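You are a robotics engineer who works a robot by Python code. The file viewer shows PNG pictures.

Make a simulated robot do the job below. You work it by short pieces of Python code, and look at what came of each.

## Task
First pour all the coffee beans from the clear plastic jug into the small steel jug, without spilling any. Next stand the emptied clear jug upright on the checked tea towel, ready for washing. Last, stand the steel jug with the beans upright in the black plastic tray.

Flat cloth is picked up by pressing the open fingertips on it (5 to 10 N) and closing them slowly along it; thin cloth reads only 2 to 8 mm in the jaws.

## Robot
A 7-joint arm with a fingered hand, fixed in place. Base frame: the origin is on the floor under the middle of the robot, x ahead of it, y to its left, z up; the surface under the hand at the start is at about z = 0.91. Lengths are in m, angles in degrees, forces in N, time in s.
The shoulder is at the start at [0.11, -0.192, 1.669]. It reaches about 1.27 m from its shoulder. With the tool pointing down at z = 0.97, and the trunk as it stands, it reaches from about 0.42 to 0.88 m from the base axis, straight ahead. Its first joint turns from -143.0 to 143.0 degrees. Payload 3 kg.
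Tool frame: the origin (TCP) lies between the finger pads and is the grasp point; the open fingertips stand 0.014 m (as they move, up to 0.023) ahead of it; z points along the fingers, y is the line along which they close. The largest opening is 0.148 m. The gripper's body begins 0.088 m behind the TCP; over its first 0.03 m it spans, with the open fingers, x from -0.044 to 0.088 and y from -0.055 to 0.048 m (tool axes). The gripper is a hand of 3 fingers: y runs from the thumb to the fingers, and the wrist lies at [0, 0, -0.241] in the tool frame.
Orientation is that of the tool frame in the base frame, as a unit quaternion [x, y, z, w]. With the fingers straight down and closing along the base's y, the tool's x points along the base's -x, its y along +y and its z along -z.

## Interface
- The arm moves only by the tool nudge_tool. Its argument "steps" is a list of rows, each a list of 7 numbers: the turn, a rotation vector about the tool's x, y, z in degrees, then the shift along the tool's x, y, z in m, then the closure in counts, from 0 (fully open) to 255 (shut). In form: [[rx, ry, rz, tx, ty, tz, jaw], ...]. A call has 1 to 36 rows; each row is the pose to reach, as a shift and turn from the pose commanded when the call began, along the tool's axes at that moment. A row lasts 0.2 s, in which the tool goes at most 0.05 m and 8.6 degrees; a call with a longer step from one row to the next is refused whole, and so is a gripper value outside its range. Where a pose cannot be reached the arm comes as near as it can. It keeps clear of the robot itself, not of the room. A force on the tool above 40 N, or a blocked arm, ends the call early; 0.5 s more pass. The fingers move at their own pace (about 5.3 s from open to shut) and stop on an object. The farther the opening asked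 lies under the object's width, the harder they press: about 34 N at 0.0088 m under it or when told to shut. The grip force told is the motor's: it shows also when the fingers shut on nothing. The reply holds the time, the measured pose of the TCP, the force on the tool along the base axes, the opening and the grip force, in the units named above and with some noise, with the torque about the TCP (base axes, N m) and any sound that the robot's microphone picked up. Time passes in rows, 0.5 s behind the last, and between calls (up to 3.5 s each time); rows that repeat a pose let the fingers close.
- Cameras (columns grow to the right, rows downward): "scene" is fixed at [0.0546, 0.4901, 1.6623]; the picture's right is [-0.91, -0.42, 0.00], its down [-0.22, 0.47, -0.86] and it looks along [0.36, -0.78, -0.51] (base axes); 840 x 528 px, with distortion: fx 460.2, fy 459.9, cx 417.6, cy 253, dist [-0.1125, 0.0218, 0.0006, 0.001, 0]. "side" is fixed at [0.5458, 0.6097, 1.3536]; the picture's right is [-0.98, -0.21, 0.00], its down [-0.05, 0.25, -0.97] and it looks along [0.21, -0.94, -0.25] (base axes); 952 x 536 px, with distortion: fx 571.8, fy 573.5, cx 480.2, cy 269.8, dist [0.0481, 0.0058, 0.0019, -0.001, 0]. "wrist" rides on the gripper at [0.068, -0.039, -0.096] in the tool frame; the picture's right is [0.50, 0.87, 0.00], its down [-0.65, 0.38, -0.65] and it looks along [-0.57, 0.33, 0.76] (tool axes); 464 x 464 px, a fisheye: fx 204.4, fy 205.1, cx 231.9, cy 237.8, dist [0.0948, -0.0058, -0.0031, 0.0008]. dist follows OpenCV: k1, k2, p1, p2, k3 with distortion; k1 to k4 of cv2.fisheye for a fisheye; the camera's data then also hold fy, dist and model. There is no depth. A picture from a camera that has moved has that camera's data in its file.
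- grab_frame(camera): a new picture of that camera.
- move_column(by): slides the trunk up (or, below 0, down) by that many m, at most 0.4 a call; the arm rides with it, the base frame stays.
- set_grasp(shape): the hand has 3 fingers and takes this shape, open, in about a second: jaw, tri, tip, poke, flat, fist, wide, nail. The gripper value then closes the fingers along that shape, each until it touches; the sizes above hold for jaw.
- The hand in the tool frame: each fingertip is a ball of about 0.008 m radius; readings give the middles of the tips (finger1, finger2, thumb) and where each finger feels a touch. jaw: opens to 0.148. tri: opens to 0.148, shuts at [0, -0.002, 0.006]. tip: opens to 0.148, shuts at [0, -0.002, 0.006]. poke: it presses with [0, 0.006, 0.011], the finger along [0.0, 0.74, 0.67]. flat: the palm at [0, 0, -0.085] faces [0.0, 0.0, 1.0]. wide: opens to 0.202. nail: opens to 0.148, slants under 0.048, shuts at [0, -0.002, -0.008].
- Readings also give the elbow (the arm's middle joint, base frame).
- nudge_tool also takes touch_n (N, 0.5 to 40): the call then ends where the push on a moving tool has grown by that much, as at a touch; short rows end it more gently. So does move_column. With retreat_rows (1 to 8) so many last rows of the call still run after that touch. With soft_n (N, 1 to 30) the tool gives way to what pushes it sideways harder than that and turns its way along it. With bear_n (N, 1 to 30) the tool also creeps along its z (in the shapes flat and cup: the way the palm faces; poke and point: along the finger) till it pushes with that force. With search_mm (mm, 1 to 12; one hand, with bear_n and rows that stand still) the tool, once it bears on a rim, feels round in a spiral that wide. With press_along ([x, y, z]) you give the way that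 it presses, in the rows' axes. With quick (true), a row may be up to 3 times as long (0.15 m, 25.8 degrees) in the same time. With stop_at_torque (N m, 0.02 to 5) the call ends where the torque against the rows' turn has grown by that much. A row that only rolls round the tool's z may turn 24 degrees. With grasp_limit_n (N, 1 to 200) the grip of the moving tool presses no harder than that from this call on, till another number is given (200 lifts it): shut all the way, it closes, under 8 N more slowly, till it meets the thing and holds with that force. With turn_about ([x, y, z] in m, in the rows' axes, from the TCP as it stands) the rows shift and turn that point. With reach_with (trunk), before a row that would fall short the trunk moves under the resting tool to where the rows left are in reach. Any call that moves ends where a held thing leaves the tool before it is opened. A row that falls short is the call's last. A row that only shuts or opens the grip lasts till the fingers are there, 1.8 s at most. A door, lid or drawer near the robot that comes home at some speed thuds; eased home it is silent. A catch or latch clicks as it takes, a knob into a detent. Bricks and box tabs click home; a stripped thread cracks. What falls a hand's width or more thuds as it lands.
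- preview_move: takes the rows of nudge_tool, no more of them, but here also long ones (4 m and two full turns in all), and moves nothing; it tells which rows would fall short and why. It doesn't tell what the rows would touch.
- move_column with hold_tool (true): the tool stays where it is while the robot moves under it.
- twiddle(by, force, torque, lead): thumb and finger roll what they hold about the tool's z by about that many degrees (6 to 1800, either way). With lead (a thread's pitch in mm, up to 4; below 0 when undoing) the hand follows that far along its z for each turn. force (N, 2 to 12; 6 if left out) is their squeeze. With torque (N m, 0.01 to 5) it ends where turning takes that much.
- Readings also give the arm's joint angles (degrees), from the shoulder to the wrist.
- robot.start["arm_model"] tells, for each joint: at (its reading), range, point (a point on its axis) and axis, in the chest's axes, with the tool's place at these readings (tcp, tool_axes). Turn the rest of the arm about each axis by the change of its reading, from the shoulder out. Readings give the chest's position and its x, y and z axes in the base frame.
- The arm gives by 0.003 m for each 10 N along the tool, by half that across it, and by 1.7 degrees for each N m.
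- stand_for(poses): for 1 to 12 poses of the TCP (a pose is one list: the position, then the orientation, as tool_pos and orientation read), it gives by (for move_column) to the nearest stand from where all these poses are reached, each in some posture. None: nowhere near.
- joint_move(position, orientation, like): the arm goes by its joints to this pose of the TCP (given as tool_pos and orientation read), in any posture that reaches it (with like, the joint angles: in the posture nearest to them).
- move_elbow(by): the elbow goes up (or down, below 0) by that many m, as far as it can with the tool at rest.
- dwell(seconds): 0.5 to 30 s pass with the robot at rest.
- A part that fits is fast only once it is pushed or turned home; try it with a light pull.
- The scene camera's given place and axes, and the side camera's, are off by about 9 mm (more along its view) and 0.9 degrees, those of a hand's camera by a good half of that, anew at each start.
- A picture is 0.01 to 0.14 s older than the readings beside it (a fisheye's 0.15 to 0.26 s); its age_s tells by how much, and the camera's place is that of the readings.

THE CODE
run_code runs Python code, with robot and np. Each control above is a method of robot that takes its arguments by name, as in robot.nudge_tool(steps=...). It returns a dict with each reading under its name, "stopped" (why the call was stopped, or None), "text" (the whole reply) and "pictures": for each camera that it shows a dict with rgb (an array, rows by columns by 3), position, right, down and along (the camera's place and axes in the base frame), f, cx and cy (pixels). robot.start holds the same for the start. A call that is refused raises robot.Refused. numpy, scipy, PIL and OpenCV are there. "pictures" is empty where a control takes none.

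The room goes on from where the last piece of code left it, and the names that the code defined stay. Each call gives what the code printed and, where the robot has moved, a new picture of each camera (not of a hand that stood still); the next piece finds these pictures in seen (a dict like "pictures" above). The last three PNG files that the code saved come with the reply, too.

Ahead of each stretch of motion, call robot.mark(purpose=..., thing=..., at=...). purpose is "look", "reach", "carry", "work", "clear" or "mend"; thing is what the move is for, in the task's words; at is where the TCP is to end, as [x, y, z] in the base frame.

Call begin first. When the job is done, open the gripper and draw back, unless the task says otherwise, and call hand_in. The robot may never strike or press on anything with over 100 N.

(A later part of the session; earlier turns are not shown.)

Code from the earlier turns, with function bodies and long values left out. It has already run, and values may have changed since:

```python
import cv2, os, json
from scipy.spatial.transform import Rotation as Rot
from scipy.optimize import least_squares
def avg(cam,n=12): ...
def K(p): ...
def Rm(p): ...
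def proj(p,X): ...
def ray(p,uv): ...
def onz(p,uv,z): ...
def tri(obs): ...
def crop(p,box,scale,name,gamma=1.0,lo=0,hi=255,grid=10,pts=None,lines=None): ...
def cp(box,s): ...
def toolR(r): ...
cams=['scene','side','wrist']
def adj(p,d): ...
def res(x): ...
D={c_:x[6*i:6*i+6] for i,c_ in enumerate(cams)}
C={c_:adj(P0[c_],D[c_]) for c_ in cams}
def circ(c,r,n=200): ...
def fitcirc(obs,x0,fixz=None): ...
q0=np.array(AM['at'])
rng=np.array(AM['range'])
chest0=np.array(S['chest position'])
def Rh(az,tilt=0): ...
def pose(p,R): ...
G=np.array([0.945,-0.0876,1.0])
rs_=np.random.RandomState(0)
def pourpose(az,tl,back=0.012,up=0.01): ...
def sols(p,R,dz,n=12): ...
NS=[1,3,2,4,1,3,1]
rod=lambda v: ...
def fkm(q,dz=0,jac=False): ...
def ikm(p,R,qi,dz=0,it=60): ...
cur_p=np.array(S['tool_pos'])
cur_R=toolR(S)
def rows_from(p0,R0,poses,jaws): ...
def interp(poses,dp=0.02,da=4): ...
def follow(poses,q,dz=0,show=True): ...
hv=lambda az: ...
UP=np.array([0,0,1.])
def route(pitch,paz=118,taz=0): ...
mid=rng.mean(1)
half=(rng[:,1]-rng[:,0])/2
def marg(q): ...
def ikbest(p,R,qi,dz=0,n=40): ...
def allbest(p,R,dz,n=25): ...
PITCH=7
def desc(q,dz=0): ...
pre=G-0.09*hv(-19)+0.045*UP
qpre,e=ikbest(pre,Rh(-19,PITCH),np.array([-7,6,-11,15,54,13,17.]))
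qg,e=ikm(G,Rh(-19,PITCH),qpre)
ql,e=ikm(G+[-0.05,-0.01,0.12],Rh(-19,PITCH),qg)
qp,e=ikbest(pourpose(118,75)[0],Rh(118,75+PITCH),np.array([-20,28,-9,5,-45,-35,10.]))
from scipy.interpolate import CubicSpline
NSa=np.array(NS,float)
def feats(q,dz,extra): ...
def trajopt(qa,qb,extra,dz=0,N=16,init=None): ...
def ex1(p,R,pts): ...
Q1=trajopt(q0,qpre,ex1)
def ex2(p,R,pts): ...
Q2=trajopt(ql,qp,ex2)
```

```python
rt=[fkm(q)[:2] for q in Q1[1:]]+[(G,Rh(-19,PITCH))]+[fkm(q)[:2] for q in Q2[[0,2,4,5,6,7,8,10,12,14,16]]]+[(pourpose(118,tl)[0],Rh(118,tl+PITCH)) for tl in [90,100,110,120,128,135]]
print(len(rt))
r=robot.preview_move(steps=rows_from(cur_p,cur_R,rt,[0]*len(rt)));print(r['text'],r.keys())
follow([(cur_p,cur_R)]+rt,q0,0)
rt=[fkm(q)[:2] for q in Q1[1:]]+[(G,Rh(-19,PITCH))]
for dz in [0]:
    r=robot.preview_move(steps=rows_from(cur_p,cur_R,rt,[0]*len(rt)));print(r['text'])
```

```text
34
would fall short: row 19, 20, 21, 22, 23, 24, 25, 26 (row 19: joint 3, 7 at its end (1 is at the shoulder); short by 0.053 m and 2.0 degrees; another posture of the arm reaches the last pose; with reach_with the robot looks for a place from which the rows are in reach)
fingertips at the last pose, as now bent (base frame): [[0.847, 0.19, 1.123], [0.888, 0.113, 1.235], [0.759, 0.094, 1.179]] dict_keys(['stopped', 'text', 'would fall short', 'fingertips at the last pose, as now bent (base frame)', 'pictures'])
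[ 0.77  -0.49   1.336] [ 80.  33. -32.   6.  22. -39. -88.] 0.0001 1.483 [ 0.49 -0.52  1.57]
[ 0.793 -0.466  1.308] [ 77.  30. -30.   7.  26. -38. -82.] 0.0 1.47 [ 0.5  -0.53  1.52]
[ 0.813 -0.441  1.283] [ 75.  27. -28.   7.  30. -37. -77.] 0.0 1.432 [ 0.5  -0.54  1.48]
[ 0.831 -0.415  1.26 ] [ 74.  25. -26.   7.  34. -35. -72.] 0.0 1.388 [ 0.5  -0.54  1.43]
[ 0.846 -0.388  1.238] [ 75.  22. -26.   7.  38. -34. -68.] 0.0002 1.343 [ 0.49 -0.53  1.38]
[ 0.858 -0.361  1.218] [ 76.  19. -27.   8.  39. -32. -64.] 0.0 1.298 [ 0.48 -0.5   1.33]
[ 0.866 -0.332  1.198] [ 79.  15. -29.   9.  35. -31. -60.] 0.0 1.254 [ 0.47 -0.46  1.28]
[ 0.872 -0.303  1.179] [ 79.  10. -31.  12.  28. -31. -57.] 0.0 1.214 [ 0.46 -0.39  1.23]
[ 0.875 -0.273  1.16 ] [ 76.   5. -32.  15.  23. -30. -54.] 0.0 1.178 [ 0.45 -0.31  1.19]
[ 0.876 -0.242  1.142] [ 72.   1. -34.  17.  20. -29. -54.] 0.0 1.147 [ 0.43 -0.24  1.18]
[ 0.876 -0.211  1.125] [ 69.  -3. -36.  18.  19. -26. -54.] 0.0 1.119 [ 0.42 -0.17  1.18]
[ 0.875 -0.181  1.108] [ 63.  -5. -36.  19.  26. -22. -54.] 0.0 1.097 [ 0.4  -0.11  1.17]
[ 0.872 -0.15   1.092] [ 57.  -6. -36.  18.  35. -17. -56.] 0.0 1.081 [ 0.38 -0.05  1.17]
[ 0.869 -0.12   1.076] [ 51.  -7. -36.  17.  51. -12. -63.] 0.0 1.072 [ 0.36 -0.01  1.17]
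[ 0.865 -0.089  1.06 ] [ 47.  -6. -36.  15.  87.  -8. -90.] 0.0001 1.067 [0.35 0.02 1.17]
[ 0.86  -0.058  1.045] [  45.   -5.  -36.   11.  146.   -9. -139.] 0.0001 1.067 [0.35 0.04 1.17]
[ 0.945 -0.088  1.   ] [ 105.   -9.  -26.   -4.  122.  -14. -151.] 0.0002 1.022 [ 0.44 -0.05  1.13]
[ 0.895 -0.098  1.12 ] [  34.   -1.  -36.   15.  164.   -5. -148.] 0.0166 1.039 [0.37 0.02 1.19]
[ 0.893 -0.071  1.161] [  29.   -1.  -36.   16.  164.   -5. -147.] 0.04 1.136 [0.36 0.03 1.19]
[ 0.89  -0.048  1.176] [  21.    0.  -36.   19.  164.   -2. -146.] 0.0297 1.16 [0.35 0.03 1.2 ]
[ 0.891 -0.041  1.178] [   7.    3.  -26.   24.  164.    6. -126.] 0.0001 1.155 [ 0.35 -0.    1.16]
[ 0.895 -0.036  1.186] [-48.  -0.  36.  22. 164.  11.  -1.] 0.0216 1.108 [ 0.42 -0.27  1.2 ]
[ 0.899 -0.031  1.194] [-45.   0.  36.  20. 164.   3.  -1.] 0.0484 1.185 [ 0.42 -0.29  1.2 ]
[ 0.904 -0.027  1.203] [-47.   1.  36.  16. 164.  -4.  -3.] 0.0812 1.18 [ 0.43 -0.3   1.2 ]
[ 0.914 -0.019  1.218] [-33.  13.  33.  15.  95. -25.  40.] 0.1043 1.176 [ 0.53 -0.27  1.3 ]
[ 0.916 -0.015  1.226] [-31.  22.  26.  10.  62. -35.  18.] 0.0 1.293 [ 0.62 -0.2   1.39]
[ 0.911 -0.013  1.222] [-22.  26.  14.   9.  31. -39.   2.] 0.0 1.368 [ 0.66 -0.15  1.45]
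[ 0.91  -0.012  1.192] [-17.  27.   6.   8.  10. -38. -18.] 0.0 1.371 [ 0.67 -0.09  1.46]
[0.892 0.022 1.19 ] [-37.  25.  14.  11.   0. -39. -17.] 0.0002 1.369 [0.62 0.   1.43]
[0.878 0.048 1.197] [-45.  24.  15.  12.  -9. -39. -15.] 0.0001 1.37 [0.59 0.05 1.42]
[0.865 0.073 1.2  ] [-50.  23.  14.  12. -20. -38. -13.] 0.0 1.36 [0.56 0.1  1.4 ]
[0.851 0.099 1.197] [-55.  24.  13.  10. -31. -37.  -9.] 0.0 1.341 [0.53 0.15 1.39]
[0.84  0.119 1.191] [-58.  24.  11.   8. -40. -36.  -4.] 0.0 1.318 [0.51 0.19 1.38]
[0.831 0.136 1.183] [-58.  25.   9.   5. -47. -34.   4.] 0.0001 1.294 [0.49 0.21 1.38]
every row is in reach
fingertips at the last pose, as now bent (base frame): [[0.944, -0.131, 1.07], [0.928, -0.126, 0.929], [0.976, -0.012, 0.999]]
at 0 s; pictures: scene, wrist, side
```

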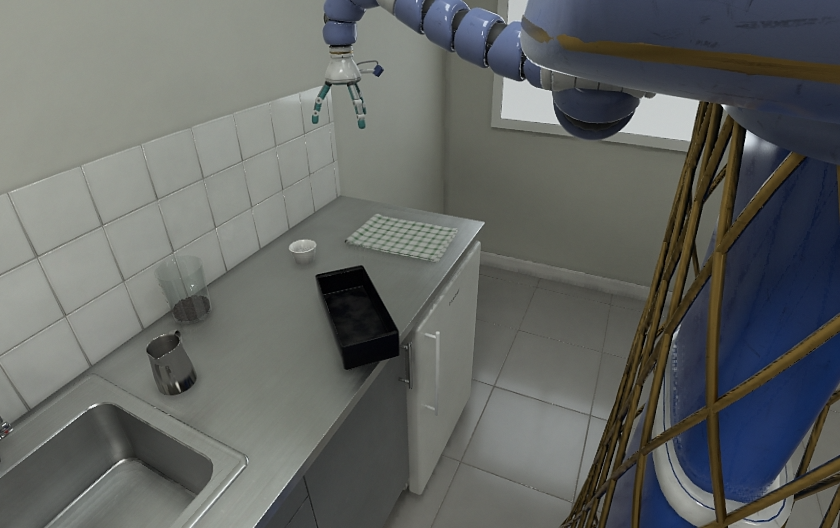

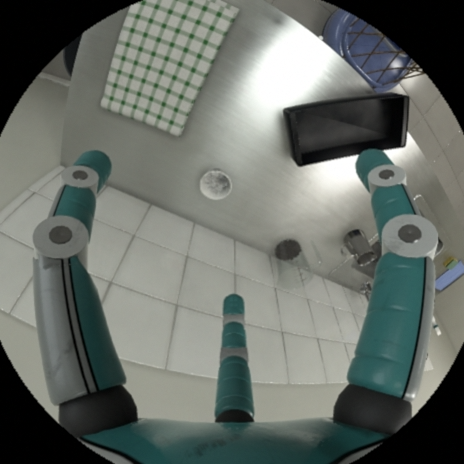

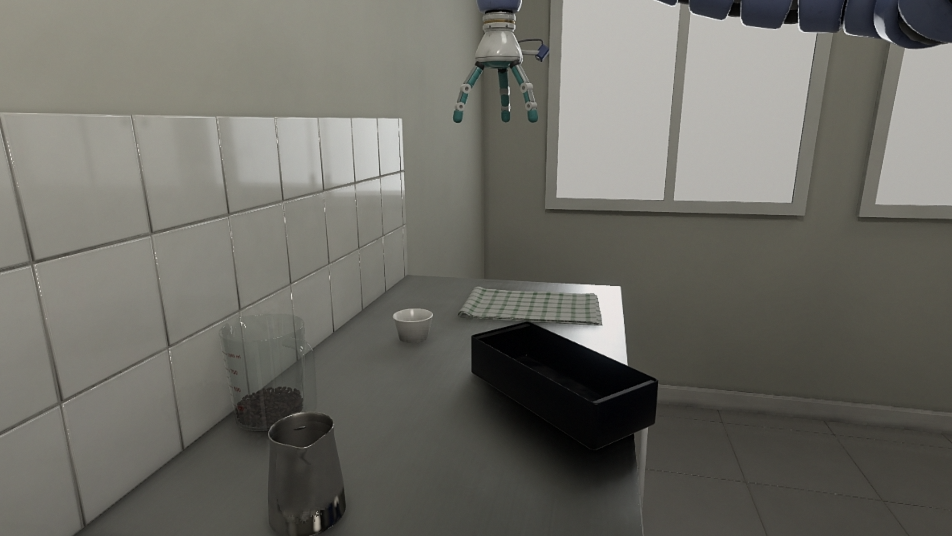

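```python
for qs in [np.array([79,10,-31,12,28,-31,-57.]),np.array([76,5,-32,15,23,-30,-54.])]:
    for s in np.linspace(0,1,7):print(desc(qs+(qpre-qs)*s))
    print()
def spl(keys,n):
    keys=np.array(keys,float);t=np.linspace(0,1,len(keys));cs=CubicSpline(t,keys,bc_type='natural')
    return [(v[:3],Rh(v[3],v[4]+PITCH)) for v in cs(np.linspace(0,1,n+1))]
pe=pourpose(118,75)[0]
def tst(keys,q,n=24,show=False):
    ps=spl(keys,n);em=0;mm=1;vm=0
    for p,R in ps:
        q2,e=ikm(p,R,q);em=max(em,e);mm=min(mm,marg(q2));vm=max(vm,np.abs(q2-q).max());q=q2
        if show:print(desc(q),round(e,3))
    return round(em,3),round(mm,2),round(vm),np.round(q)
for az2 in [-19,-5,10,25]:
  for tl2 in [5,20,35]:
    keys=[[*G,-19,0],[0.915,-0.095,1.08,-19+(az2+19)*.3,tl2*0.3],[0.91,-0.09,1.16,az2,tl2],[0.915,-0.07,1.21,35+az2*.5,30+tl2*.5],[0.915,-0.04,1.215,80,60],[*pe,118,75]]
    print(az2,tl2,tst(keys,qg))
```

```text
[ 0.871 -0.309  1.183] az 71 tilt 18 roll 60 q [ 79.  10. -31.  12.  28. -31. -57.] minz 1.220 maxx 0.756
[ 0.947 -0.249  1.189] az 44 tilt 1 roll 55 q [ 65.   9. -28.  13.  36. -24. -49.] minz 1.202 maxx 0.804
[ 0.989 -0.195  1.184] az 25 tilt -7 roll 44 q [ 50.   8. -26.  14.  43. -17. -42.] minz 1.174 maxx 0.826
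[ 0.998 -0.149  1.164] az 12 tilt -10 roll 32 q [ 36.   7. -23.  15.  51. -10. -34.] minz 1.148 maxx 0.823
[ 0.977 -0.111  1.131] az 2 tilt -8 roll 20 q [ 22.   6. -20.  16.  59.  -3. -26.] minz 1.124 maxx 0.796
[ 0.929 -0.081  1.09 ] az -9 tilt -5 roll 9 q [  7.   5. -18.  18.  66.   4. -18.] minz 1.097 maxx 0.751
[ 0.86  -0.058  1.045] az -19 tilt 0 roll -0 q [ -7.   4. -15.  19.  74.  11. -11.] minz 1.067 maxx 0.690

[ 0.876 -0.285  1.157] az 50 tilt 5 roll 54 q [ 76.   5. -32.  15.  23. -30. -54.] minz 1.178 maxx 0.740
[ 0.931 -0.234  1.15 ] az 34 tilt -2 roll 47 q [ 62.   5. -29.  16.  31. -23. -47.] minz 1.160 maxx 0.775
[ 0.959 -0.187  1.139] az 20 tilt -6 roll 38 q [ 48.   5. -26.  16.  40. -16. -40.] minz 1.141 maxx 0.789
[ 0.964 -0.147  1.123] az 10 tilt -7 roll 29 q [ 34.   5. -23.  17.  48.  -9. -32.] minz 1.122 maxx 0.786
[ 0.947 -0.113  1.102] az -0 tilt -6 roll 18 q [ 21.   5. -21.  17.  57.  -2. -25.] minz 1.104 maxx 0.766
[ 0.911 -0.084  1.076] az -10 tilt -4 roll 9 q [  7.   5. -18.  18.  65.   5. -18.] minz 1.085 maxx 0.734
[ 0.86  -0.058  1.045] az -19 tilt 0 roll -0 q [ -7.   4. -15.  19.  74.  11. -11.] minz 1.067 maxx 0.690

-19 5 (0.09, 0.0, 37, array([  33.,   25.,  -33.,    7.,  164.,   35., -172.]))
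-19 20 (0.09, 0.0, 17, array([  33.,   25.,  -33.,    7.,  164.,   35., -172.]))
-19 35 (0.09, 0.0, 19, array([  33.,   25.,  -33.,    7.,  164.,   35., -172.]))
-5 5 (0.099, 0.0, 39, array([  33.,   25.,  -33.,    7.,  164.,   35., -172.]))
-5 20 (0.09, 0.0, 19, array([  33.,   25.,  -33.,    7.,  164.,   35., -172.]))
-5 35 (0.09, 0.0, 18, array([  33.,   25.,  -33.,    7.,  164.,   35., -172.]))
10 5 (0.0, 0.0, 49, array([ 10.,  31., -13.,   1.,  10., -33., -10.]))
10 20 (0.09, 0.0, 45, array([  33.,   25.,  -33.,    7.,  164.,   35., -172.]))
10 35 (0.098, 0.0, 39, array([  33.,   25.,  -33.,    7.,  164.,   35., -172.]))
25 5 (0.0, 0.0, 40, array([ 10.,  31., -13.,   1.,  10., -33., -10.]))
25 20 (0.0, 0.0, 95, array([ 10.,  31., -13.,   1.,  10., -33., -10.]))
25 35 (0.09, 0.0, 55, array([  33.,   25.,  -33.,    7.,  164.,   35., -172.]))
at 0 s; pictures: none, as the robot has not moved
```

```python
def tst(keys,q,dz,n=24,show=False):
    ps=spl(keys,n);em=0;mm=1;vm=0
    for p,R in ps:
        q2,e=ikm(p,R,q,dz);em=max(em,e);mm=min(mm,marg(q2));vm=max(vm,np.abs(q2-q).max());q=q2
        if show:print(desc(q,dz),round(e,3))
    return round(em,3),round(mm,2),round(vm),np.round(q)
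TR=np.array([[0.757,-0.3243],[0.6713,-0.4314],[0.4475,-0.2099],[0.5349,-0.114]]);TC=TR.mean(0)
te1=(TR[0]+TR[1]-TR[2]-TR[3])/2;tL=np.linalg.norm(te1);te1/=tL;te2=np.array([-te1[1],te1[0]]);tW=abs(((TR[0]+TR[3]-TR[1]-TR[2])/2)@te2)
print(TC,te1,tL,tW)
def traydist(P):
    d=P[:,:2]-TC;v=np.c_[np.maximum(np.abs(d@te1)-tL/2,0),np.maximum(np.abs(d@te2)-tW/2,0),np.maximum(P[:,2]-0.982,0)]
    return np.linalg.norm(v,axis=1).min()
def dens(pts): return np.vstack([np.linspace(a,b,5) for a,b in zip(pts[:-1],pts[1:])])
for PITCH in [7,10,13]:
  for dz in [-0.06,-0.1,-0.13]:
    qpre,e=ikbest(pre,Rh(-19,PITCH),np.array([-10,6,-16,23,-73,-15,131.]),dz)
    qg=follow([(pre,Rh(-19,PITCH)),(G,Rh(-19,PITCH))],qpre,dz,False)
    P=dens(fkm(qg,dz)[2])
    keys=[[*G,-19,0],[0.915,-0.095,1.08,-12,1],[0.91,-0.09,1.16,12,10],[0.915,-0.07,1.21,45,32],[0.915,-0.04,1.215,82,57],[*pe,118,75]]
    print(PITCH,dz,np.round(qpre),np.round(qg),round(traydist(P),3),round(P[:,2].min(),3),tst(keys,qg,dz))
```

```text
[ 0.6027 -0.2699] [ 0.7184 -0.6957] 0.31035385046749464 0.13312407736448323
7 -0.06 [-16.   5. -11.  22. -84. -14. 151.] [-15.   9.  -5.  16. -86. -13. 169.] 0.107 1.022 (0.0, 0.0, 24, array([-24.,  30.,  10.,   6.,   9., -39., -21.]))
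7 -0.1 [-16.   5. -12.  24. -80. -14. 141.] [-12.   8.  -7.  18. -81. -13. 158.] 0.104 1.008 (0.0, 0.0, 29, array([-26.,  32.,  11.,   5.,   6., -39., -22.]))
7 -0.13 [-15.   5. -15.  24. -79. -14. 134.] [-10.   8. -10.  19. -80. -13. 150.] 0.106 0.992 (0.0, 0.0, 14, array([  7.,  34., -11.,   1.,  14., -36., -10.]))
10 -0.06 [-15.   5. -12.  23. -79. -14. 144.] [-12.   9.  -6.  17. -80. -13. 161.] 0.114 1.031 (0.0, 0.0, 23, array([-28.,  29.,  12.,   7.,   6., -39., -21.]))
10 -0.1 [-14.   5. -15.  24. -78. -14. 135.] [ -9.   8. -10.  18. -78. -13. 150.] 0.113 1.018 (0.0, 0.0, 14, array([ 11.,  34., -14.,   1.,  11., -35.,  -8.]))
10 -0.13 [-14.   5. -16.  25. -76. -14. 128.] [ -8.   8. -11.  20. -75. -13. 143.] 0.113 1.001 (0.0, 0.0, 12, array([  9.,  35., -13.,   1.,  12., -36.,  -8.]))
13 -0.06 [-13.   5. -15.  23. -78. -14. 137.] [ -8.   9.  -9.  17. -78. -13. 153.] 0.124 1.041 (0.0, 0.0, 14, array([ 13.,  34., -17.,   0.,   8., -33.,  -7.]))
13 -0.1 [-13.   5. -16.  24. -75. -15. 129.] [ -7.   8. -11.  19. -74. -13. 143.] 0.12 1.027 (0.0, 0.0, 12, array([ 12.,  35., -16.,   0.,  10., -34.,  -7.]))
13 -0.13 [-14.   5. -17.  25. -72. -15. 124.] [ -7.   8. -13.  20. -71. -14. 137.] 0.118 1.01 (0.0, 0.0, 11, array([ 11.,  35., -15.,   1.,  10., -36.,  -7.]))
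at 0 s; pictures: none, as the robot has not moved
```

```python
PITCH=10;DZ=-0.1
qpre,e=ikbest(pre,Rh(-19,PITCH),np.array([-10,6,-16,23,-73,-15,131.]),DZ)
def ex1(p,R,pts):
    d=pts[11]-pts[10];bend=np.degrees(np.arccos(np.clip(d@R[:,2]/np.linalg.norm(d),-1,1)))
    return [10*max(p[0]-0.93,0),10*max(1.04-p[2],0),10*max(1.02-pts[:,2].min(),0),0.02*max(42-bend,0)]
Q1=trajopt(q0,qpre,ex1,DZ)
for q in Q1:print(desc(q,DZ))
st=(cur_p+[0,0,DZ],cur_R)
rt=[fkm(q,DZ)[:2] for q in Q1[1:]]+spl(keys,12)+[(pourpose(118,tl)[0],Rh(118,tl+PITCH)) for tl in [90,100,110,120,128,135]]
follow([st]+rt,q0,DZ)
r=robot.preview_move(steps=rows_from(*st,rt,[0]*len(rt)));print(r['text'])
```

```text
[ 0.743 -0.513  1.266] az 180 tilt 80 roll -0 q [ 84.  36. -36.   6.  19. -39. -94.] minz 1.393 maxx 0.742
[ 0.779 -0.491  1.242] az 170 tilt 83 roll 11 q [ 81.  34. -33.   5.  25. -37. -85.] minz 1.388 maxx 0.763
[ 0.811 -0.467  1.221] az 160 tilt 83 roll 21 q [ 79.  32. -31.   5.  28. -35. -76.] minz 1.382 maxx 0.779
[ 0.84  -0.442  1.202] az 149 tilt 80 roll 30 q [ 77.  29. -30.   6.  28. -34. -67.] minz 1.358 maxx 0.792
[ 0.865 -0.416  1.186] az 136 tilt 74 roll 38 q [ 75.  26. -29.   8.  26. -34. -57.] minz 1.319 maxx 0.800
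[ 0.886 -0.39   1.171] az 120 tilt 65 roll 44 q [ 71.  21. -28.  11.  23. -34. -48.] minz 1.263 maxx 0.804
[ 0.901 -0.362  1.157] az 102 tilt 54 roll 48 q [ 65.  17. -27.  15.  19. -34. -39.] minz 1.209 maxx 0.802
[ 0.911 -0.332  1.145] az 83 tilt 42 roll 48 q [ 56.  14. -26.  19.  15. -34. -30.] minz 1.165 maxx 0.792
[ 0.915 -0.301  1.134] az 65 tilt 33 roll 46 q [ 47.  11. -24.  23.  12. -32. -20.] minz 1.132 maxx 0.779
[ 0.915 -0.27   1.123] az 48 tilt 25 roll 42 q [ 36.   9. -22.  26.   8. -30.  -9.] minz 1.104 maxx 0.764
[ 0.911 -0.238  1.112] az 34 tilt 20 roll 38 q [ 26.   7. -20.  28.   3. -27.   5.] minz 1.081 maxx 0.751
[ 0.906 -0.206  1.102] az 21 tilt 16 roll 33 q [ 16.   6. -19.  29.  -5. -23.  20.] minz 1.063 maxx 0.739
[ 0.899 -0.176  1.091] az 10 tilt 12 roll 27 q [  7.   5. -17.  29. -15. -19.  39.] minz 1.049 maxx 0.728
[ 0.89  -0.145  1.08 ] az 0 tilt 8 roll 21 q [ -0.   5. -16.  28. -28. -17.  60.] minz 1.038 maxx 0.719
[ 0.881 -0.116  1.068] az -7 tilt 5 roll 14 q [ -6.   5. -15.  27. -44. -15.  84.] minz 1.031 maxx 0.710
[ 0.871 -0.087  1.057] az -14 tilt 3 roll 7 q [-10.   5. -15.  26. -60. -14. 109.] minz 1.027 maxx 0.701
[ 0.86  -0.058  1.045] az -19 tilt 0 roll -0 q [-14.   5. -15.  24. -78. -14. 135.] minz 1.023 maxx 0.692
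[ 0.779 -0.491  1.242] [ 80.  33. -32.   6.  22. -38. -85.] 0.0 1.384 [ 0.5  -0.51  1.48]
[ 0.811 -0.467  1.221] [ 77.  31. -30.   7.  24. -37. -75.] 0.0 1.376 [ 0.51 -0.52  1.44]
[ 0.84  -0.442  1.202] [ 76.  28. -29.   7.  26. -35. -66.] 0.0 1.354 [ 0.51 -0.52  1.4 ]
[ 0.865 -0.416  1.186] [ 76.  26. -30.   7.  28. -33. -58.] 0.0 1.327 [ 0.51 -0.51  1.36]
[ 0.886 -0.39   1.171] [ 78.  24. -32.   7.  27. -31. -49.] 0.0 1.296 [ 0.5  -0.5   1.33]
[ 0.901 -0.362  1.157] [ 83.  21. -36.   7.  22. -27. -41.] 0.0002 1.266 [ 0.49 -0.47  1.3 ]
[ 0.911 -0.332  1.145] [ 72.  13. -36.  15.   2. -31. -35.] 0.0 1.196 [ 0.5  -0.37  1.23]
[ 0.915 -0.301  1.134] [ 60.   9. -36.  20.  -7. -31. -30.] 0.0 1.17 [ 0.5  -0.28  1.2 ]
[ 0.915 -0.27   1.123] [ 48.   7. -36.  23. -12. -29. -23.] 0.0 1.158 [ 0.48 -0.2   1.18]
[ 0.911 -0.238  1.112] [ 37.   5. -36.  26. -17. -25. -14.] 0.0 1.151 [ 0.46 -0.14  1.17]
[ 0.906 -0.206  1.102] [ 28.   4. -36.  26. -21. -21.  -2.] 0.0 1.144 [ 0.43 -0.08  1.16]
[ 0.899 -0.176  1.091] [ 21.   3. -36.  26. -27. -16.  12.] 0.0001 1.137 [ 0.41 -0.04  1.14]
[ 0.89  -0.145  1.08 ] [ 17.   2. -36.  25. -36. -12.  29.] 0.0001 1.131 [ 0.38 -0.    1.13]
[ 0.881 -0.116  1.068] [ 14.   2. -36.  24. -53.  -8.  55.] 0.0002 1.115 [0.36 0.02 1.12]
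[ 0.871 -0.087  1.057] [ 11.   2. -35.  22. -85.  -6.  98.] 0.0002 1.096 [0.35 0.04 1.11]
[ 0.86  -0.058  1.045] [ -3.   4. -24.  23. -95. -10. 135.] 0.0002 1.054 [0.33 0.03 1.05]
[ 0.945 -0.088  1.   ] [  1.   8. -17.  17. -92. -11. 152.] 0.0 1.031 [ 0.42 -0.02  1.03]
[ 0.93  -0.092  1.033] [  6.   6. -22.  19. -90.  -9. 138.] 0.0001 1.04 [ 0.4  -0.01  1.05]
[ 0.918 -0.094  1.066] [ 16.   4. -32.  20. -85.  -6. 113.] 0.0001 1.071 [0.39 0.01 1.1 ]
[ 0.911 -0.095  1.101] [ 16.   3. -36.  23. -47.  -8.  66.] 0.0001 1.119 [0.38 0.01 1.13]
[ 0.909 -0.093  1.135] [  9.   5. -31.  27. -28. -16.  53.] 0.0002 1.118 [ 0.4  -0.01  1.13]
[ 0.91  -0.089  1.166] [ 11.   7. -29.  29. -20. -24.  47.] 0.0 1.119 [ 0.44 -0.05  1.16]
[ 0.913 -0.082  1.19 ] [ 18.  10. -29.  28. -16. -31.  44.] 0.0 1.132 [ 0.49 -0.09  1.2 ]
[ 0.915 -0.072  1.208] [ 28.  14. -29.  24. -11. -36.  44.] 0.0 1.156 [ 0.54 -0.15  1.25]
[ 0.916 -0.06   1.216] [ 39.  20. -30.  17.   2. -37.  44.] 0.0 1.198 [ 0.59 -0.22  1.31]
[ 0.916 -0.048  1.217] [ 37.  27. -25.   9.  19. -36.  38.] 0.0 1.267 [ 0.63 -0.25  1.39]
[ 0.914 -0.035  1.212] [ 27.  32. -20.   4.  24. -35.  22.] 0.0 1.353 [ 0.66 -0.22  1.46]
[ 0.912 -0.023  1.203] [ 16.  34. -15.   1.  19. -35.   5.] 0.0 1.38 [ 0.68 -0.17  1.49]
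[ 0.91  -0.012  1.192] [ 11.  34. -14.   1.  11. -35.  -8.] 0.0002 1.372 [ 0.68 -0.13  1.49]
[0.892 0.022 1.19 ] [ 14.  37. -23.  -2.   5. -32.   2.] 0.0 1.368 [ 0.64 -0.06  1.51]
[0.878 0.048 1.197] [ 12.  37. -26.  -2.  -4. -33.   8.] 0.0 1.367 [ 0.62 -0.01  1.51]
[0.865 0.073 1.2  ] [  6.  37. -26.  -3. -12. -34.  14.] 0.0002 1.356 [0.59 0.04 1.5 ]
[0.851 0.099 1.197] [ -2.  37. -25.  -4. -22. -34.  19.] 0.0 1.335 [0.57 0.1  1.49]
[0.84  0.119 1.191] [-10.  35. -23.  -4. -33. -35.  21.] 0.0001 1.312 [0.55 0.14 1.46]
[0.831 0.136 1.183] [-17.  34. -20.  -4. -43. -36.  23.] 0.0001 1.287 [0.53 0.18 1.43]
would fall short: row 15, 16, 17, 18, 19, 20, 21, 22, 23, 24, 25, 26 (row 15: joint 3, 7 at its end (1 is at the shoulder); short by 0.002 m and 32.0 degrees; another posture of the arm reaches the last pose; with reach_with the robot looks for a place from which the rows are in reach)
fingertips at the last pose, as now bent (base frame): [[0.849, 0.187, 1.221], [0.887, 0.116, 1.337], [0.759, 0.094, 1.279]]
at 0 s; pictures: scene, wrist, side
```

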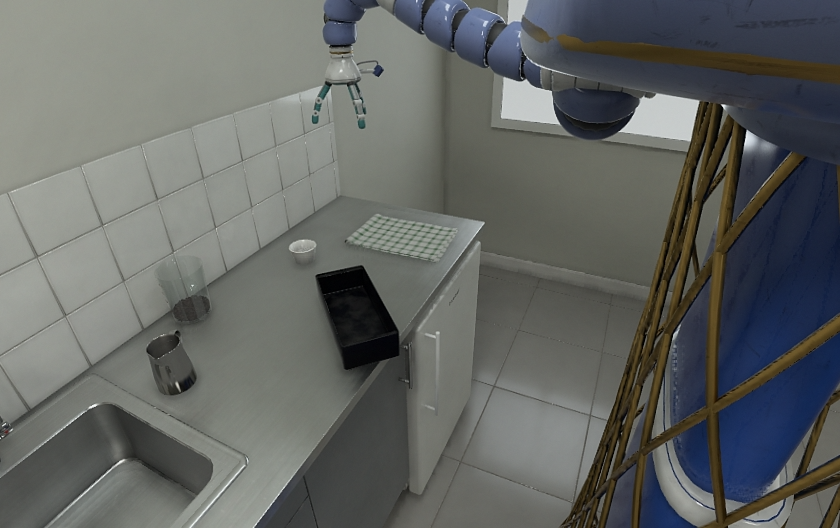

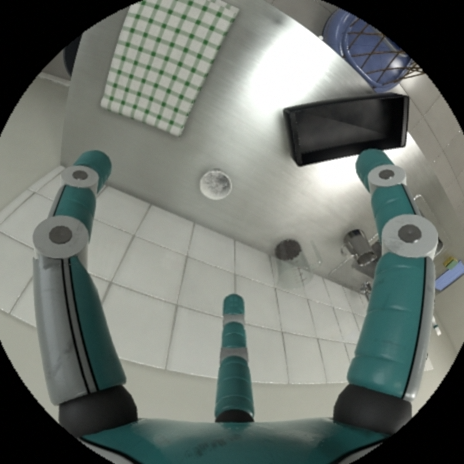

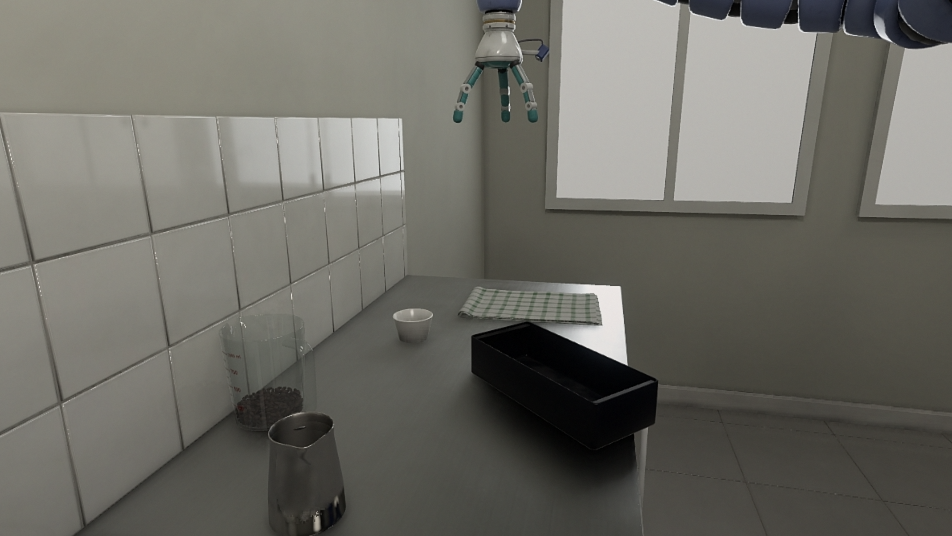

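```python
from scipy.spatial.transform import RotationSpline
ST={}
def upd(r,p=None,R=None):
    ST['r']=r;ST['mp']=np.array(r['tool_pos']);ST['mR']=toolR(r);ST['q']=np.array(r['joint angles']);ST['dz']=r['chest position'][2]-chest0[2]
    ok=p is not None and r['stopped'] is None and np.linalg.norm(p-ST['mp'])<0.006
    ST['p'],ST['R']=(np.array(p),R) if ok else (ST['mp'],ST['mR'])
def ease(n,a=0.25):
    t=(np.arange(n)+.5)/n;v=np.minimum(1,np.minimum(t/a,(1-t)/a));s=np.cumsum(v);return s/s[-1]
def smooth(poses,n,a=0.25,t=None):
    t=np.linspace(0,1,len(poses)) if t is None else np.array(t,float)
    cs=CubicSpline(t,np.array([p for p,R in poses]),bc_type='natural');rs=RotationSpline(t,Rot.from_matrix(np.array([R for p,R in poses])))
    return [(cs(s),rs(s).as_matrix()) for s in np.clip(ease(n,a),0,1)]
def steps_ok(poses,p0=None,R0=None):
    ps=[(ST['p'] if p0 is None else p0,ST['R'] if R0 is None else R0)]+list(poses)
    return max(np.linalg.norm(b[0]-a[0]) for a,b in zip(ps[:-1],ps[1:])),max(np.degrees(Rot.from_matrix(a[1].T@b[1]).magnitude()) for a,b in zip(ps[:-1],ps[1:]))
def prev(poses): return robot.preview_move(steps=rows_from(ST['p'],ST['R'],poses,[0]*len(poses)))['text'].split('\n')[0]
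def go(poses,jaw,show=True,**kw):
    jaws=[jaw]*len(poses) if np.isscalar(jaw) else jaw
    r=robot.nudge_tool(steps=rows_from(ST['p'],ST['R'],poses,jaws),**kw);upd(r,*poses[-1])
    if show:print(r['text'])
    return r
robot.mark(purpose='reach',thing='clear plastic jug',at=[float(v) for v in G])
r=robot.move_column(by=DZ);upd(r);print(r['text'])
orth=lambda R:Rot.from_matrix(R).as_matrix()
path=smooth([(ST['p'],ST['R'])]+[(fkm(q,DZ)[0],orth(fkm(q,DZ)[1])) for q in Q1[1:10]],22,0.2)
print(steps_ok(path));t=prev(path);print(t)
if 'every row' in t: go(path,np.linspace(4,85,22))
```

```text
time_s: 1.9
tool_pos: [0.7439, -0.5173, 1.2651]
orientation: [0.0, 1.0, 0.001, -0.001]
ft_force: [-0.6, -0.5, -0.4]
torque: [0.02, -0.04, 0.0]
gripper_width: 0.1477
grasp_force: 0.1
shape: jaw
fingertips: [[0.0705, 0.0405, 0.0063], [-0.0705, 0.0416, 0.0062], [0.0, -0.0817, 0.0054]]
joint angles: [84.4, 35.8, -35.9, 6.0, 18.7, -39.4, -94.2]
elbow: [0.4847, -0.4906, 1.5142]
trunk travel left (down, up): [-0.686, 0.204]
chest position: [0.0015, -0.0036, 1.4843]
chest axes: [[1.0, 0.0, -0.0016], [0.0, 1.0, 0.0026], [0.0016, -0.0026, 1.0]]
(np.float64(0.02384998643135038), np.float64(7.501853173007325))
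every row is in reach
time_s: 7.8
tool_pos: [0.9151, -0.2713, 1.1215]
orientation: [0.689, 0.49, 0.521, 0.117]
ft_force: [0.0, 0.9, -0.4]
torque: [0.01, -0.01, -0.01]
gripper_width: 0.0983
grasp_force: 0.1
shape: jaw
fingertips: [[0.0497, 0.0293, 0.0058], [-0.0503, 0.0293, 0.0064], [0.0005, -0.057, 0.0062]]
joint angles: [41.9, 7.7, -29.9, 25.0, -3.7, -29.7, -16.7]
elbow: [0.482, -0.2144, 1.153]
joints allow a turn about the tool's z of: [190.0, -190.0]
trunk travel left (down, up): [-0.686, 0.204]
chest position: [0.0017, -0.0028, 1.4825]
chest axes: [[1.0, -0.0002, -0.0016], [0.0002, 1.0, 0.0015], [0.0016, -0.0015, 1.0]]
at 8 s; pictures: scene, wrist, side
```

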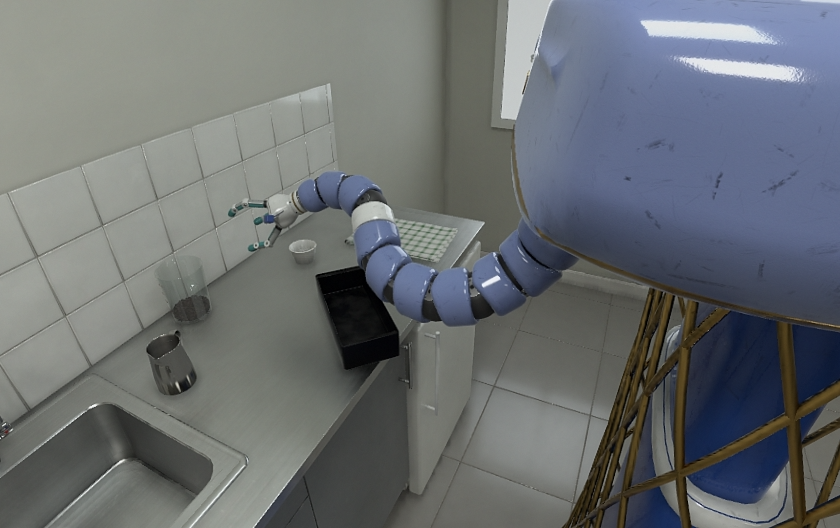

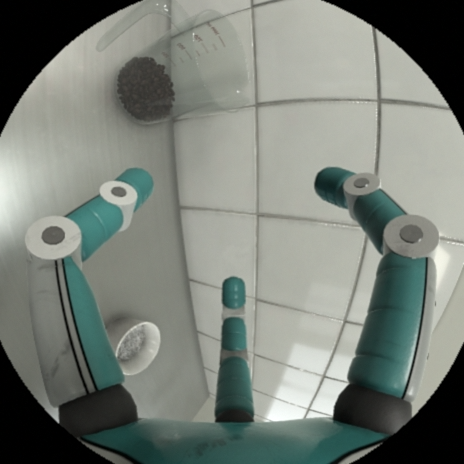

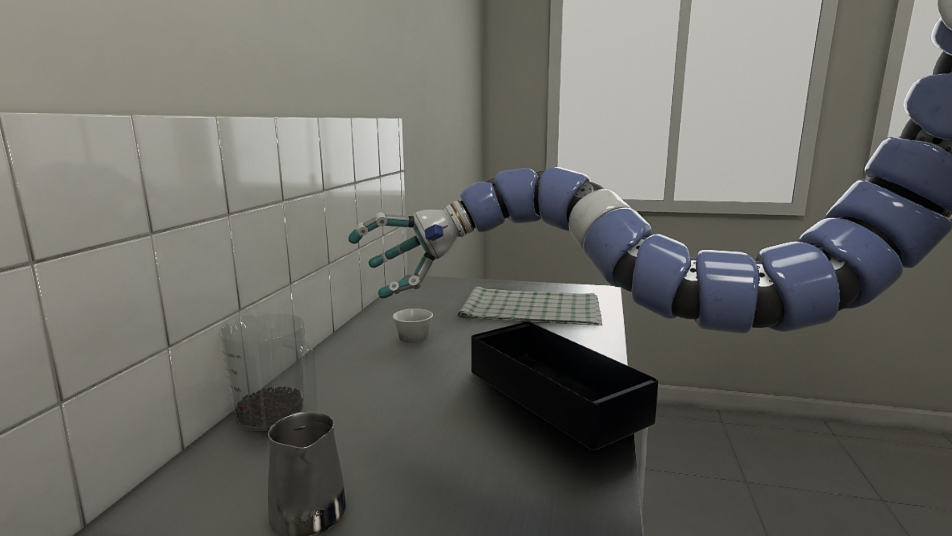

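```python
def snap(cs=cams,n=8): return {c_:adj(avg(c_,n),D[c_]) for c_ in cs}
C1=snap();ST1=dict(ST)
def rect(p,target,up=UP,f=1500,size=(900,900)):
    al=np.array(target)-p['position'];al/=np.linalg.norm(al);rt=np.cross(al,up);rt/=np.linalg.norm(rt);dn=np.cross(al,rt)
    u,v=np.meshgrid(np.arange(size[0]),np.arange(size[1]))
    d=al+((u-size[0]/2)/f)[...,None]*rt+((v-size[1]/2)/f)[...,None]*dn
    m=proj(p,p['position']+d.reshape(-1,3)).reshape(size[1],size[0],2).astype(np.float32)
    im=cv2.remap(p['rgb'].astype(np.float32),m[...,0],m[...,1],cv2.INTER_CUBIC)
    return dict(rgb=im,position=p['position'],right=rt,down=dn,along=al,f=f,fy=f,cx=size[0]/2,cy=size[1]/2,dist=np.zeros(5),model='radial')
def show(p,name,X=None,**kw):
    h,w=p['rgb'].shape[:2];crop(p,(0,0,w,h),1,name,grid=50,pts=None if X is None else proj(p,X),**kw)
JC=np.array([1.0312,-0.1175,1.0561])
V=rect(C1['wrist'],[1.0,-0.11,0.99],f=1300)
X=np.vstack([circ(JC,0.0595,60),circ([JC[0],JC[1],0.913],0.051,60),np.linspace([0.9452,-0.0876,1.0418],[0.944,-0.0871,0.9416],10)])
show(V,'a.png',X,lo=110,hi=200)
tips=ST['mp']+np.array(ST['r']['fingertips'])@ST['mR'].T
crop(C1['side'],(335,180,500,310),7,'b.png',0.8,pts=proj(C1['side'],tips))
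crop(C1['scene'],(215,175,325,265),9,'c.png',0.8,pts=proj(C1['scene'],tips))
print(fkm(ST['q'],ST['dz'])[0],ST['mp'])
```

```text
[ 0.9135 -0.2694  1.1235] [ 0.9151 -0.2713  1.1215]
at 8 s; pictures: a.png, b.png, c.png
```

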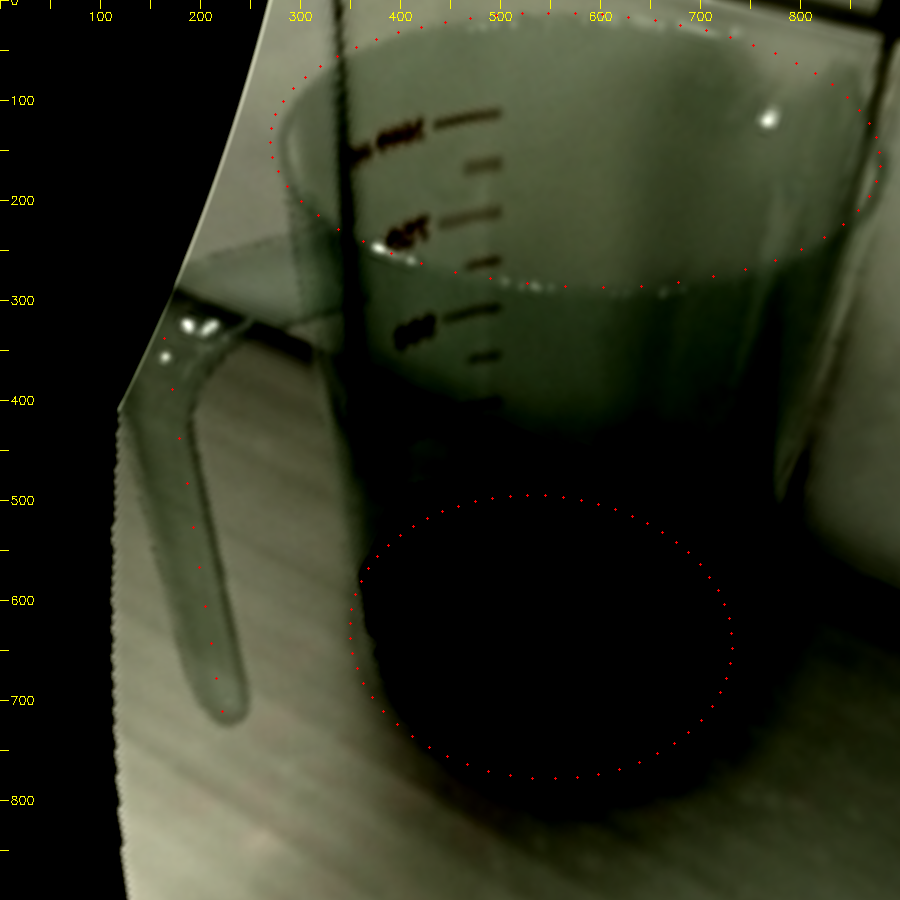

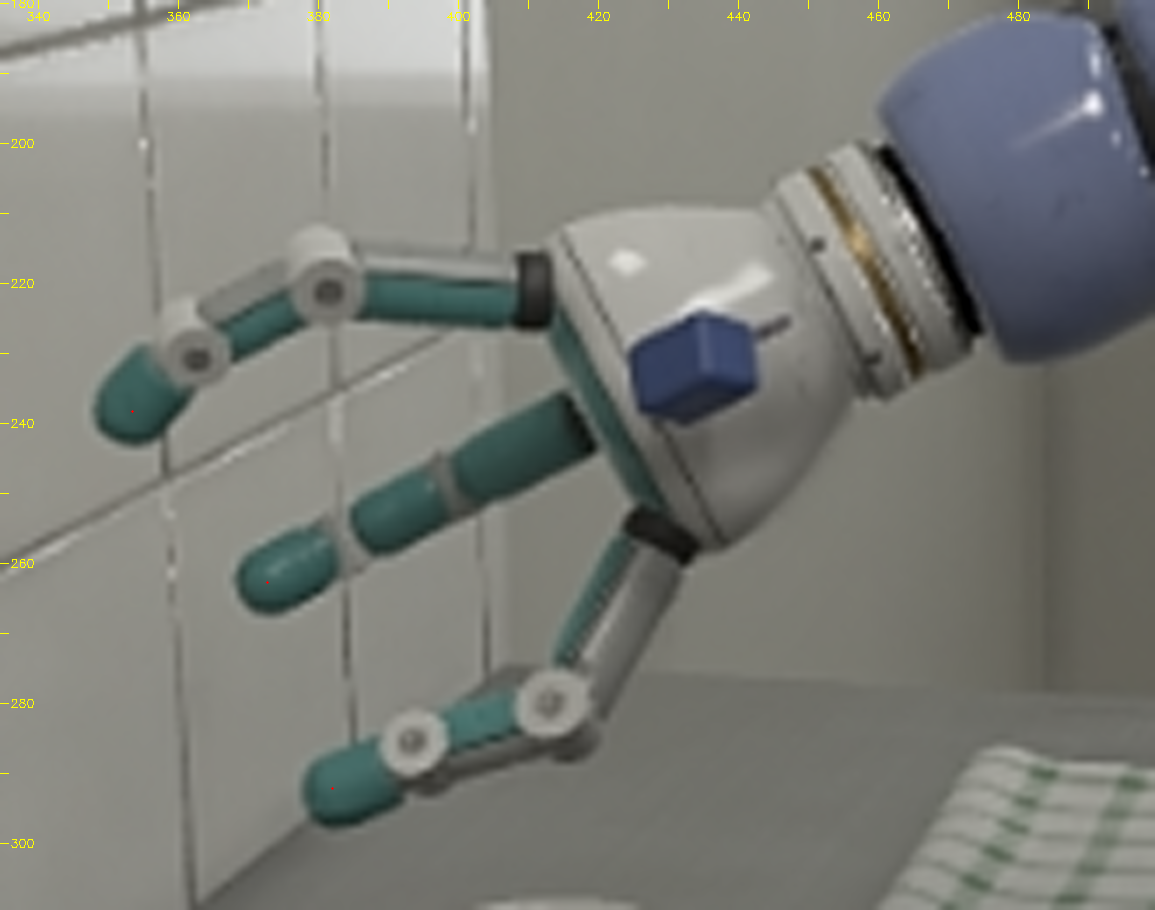

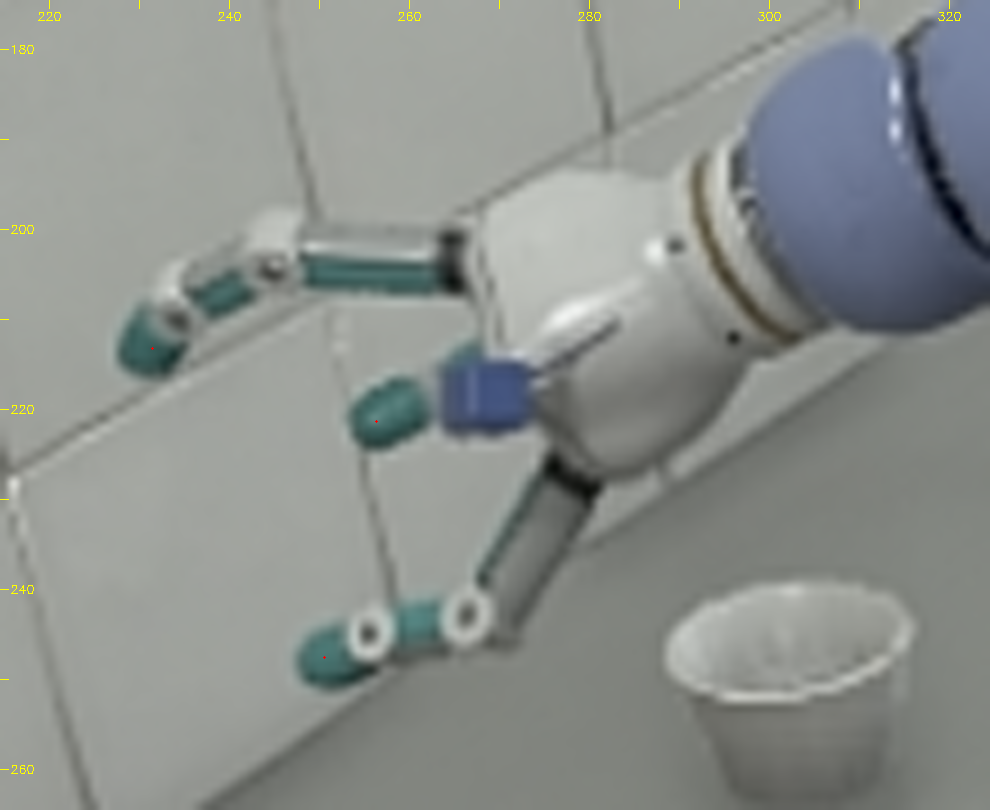

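```python
show(V,'a.png',None,lo=40,hi=190)
V2=rect(C1['wrist'],[1.07,-0.13,1.03],f=2500);g=V2['rgb'].mean(2);g=g-cv2.GaussianBlur(g,(0,0),60);V2['rgb']=np.dstack([g*8+128]*3);show(V2,'b.png',circ(JC,0.0595,60))
V3=rect(C['side'],[1.03,-0.117,1.02],f=5000);g=V3['rgb'].mean(2);g=g-cv2.GaussianBlur(g,(0,0),60);V3['rgb']=np.dstack([g*8+128]*3);show(V3,'c.png',circ(JC,0.0595,60))
RAD=np.array([.08,.08,.075,.07,.068,.065,.062,.06,.057,.055,.052,.048,.045,.042,.04])
def clear(q,dz):
    pts=fkm(q,dz)[2];P=dens(pts);Rr=dens(RAD[:,None])[:,0]
    t=min(traydist(P[i:i+1])-Rr[i] for i in range(len(P)))
    c=min(np.hypot(max(0.48-P[i,0],0),max(P[i,2]-0.912,0))-Rr[i] for i in range(len(P)))
    return round(float(t),3),round(float(c),3)
for pitch in [10,15,20]:
  for dz in [0.1,0.0,-0.1]:
    print(pitch,dz)
    for q in allbest(np.array([0.945,-0.0876,1.005]),Rh(71,pitch),dz,14)[:3]:print('    ',np.round(q),round(marg(q),2),np.round(fkm(q,dz)[2][9],2),clear(q,dz))
```

```text
10 0.1
10 0.0
10 -0.1
     [ 17.  23.  -0.  -2.  82. -28. -26.] 0.29 [ 0.62 -0.34  1.18] (0.067, 0.084)
     [ 11.  24.   4.  -3. -96.  28. 151.] 0.12 [ 0.63 -0.34  1.19] (0.068, 0.084)
15 0.1
15 0.0
15 -0.1
     [ 29.  23.  -8.   0.  72. -26. -18.] 0.33 [ 0.61 -0.35  1.18] (0.084, 0.1)
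     [  21.   27.   -3.   -6. -101.   26.  147.] 0.15 [ 0.64 -0.35  1.23] (0.09, 0.1)
20 0.1
20 0.0
20 -0.1
     [ 35.  23. -13.   1.  64. -25. -13.] 0.36 [ 0.61 -0.35  1.19] (0.104, 0.115)
     [  -1.   28.   11.   -8. -106.   27.  145.] 0.16 [ 0.65 -0.31  1.27] (0.111, 0.115)
     [  26.   28.   -7.   -7. -104.   24.  149.] 0.14 [ 0.65 -0.35  1.26] (0.11, 0.115)
at 8 s; pictures: a.png, b.png, c.png
```

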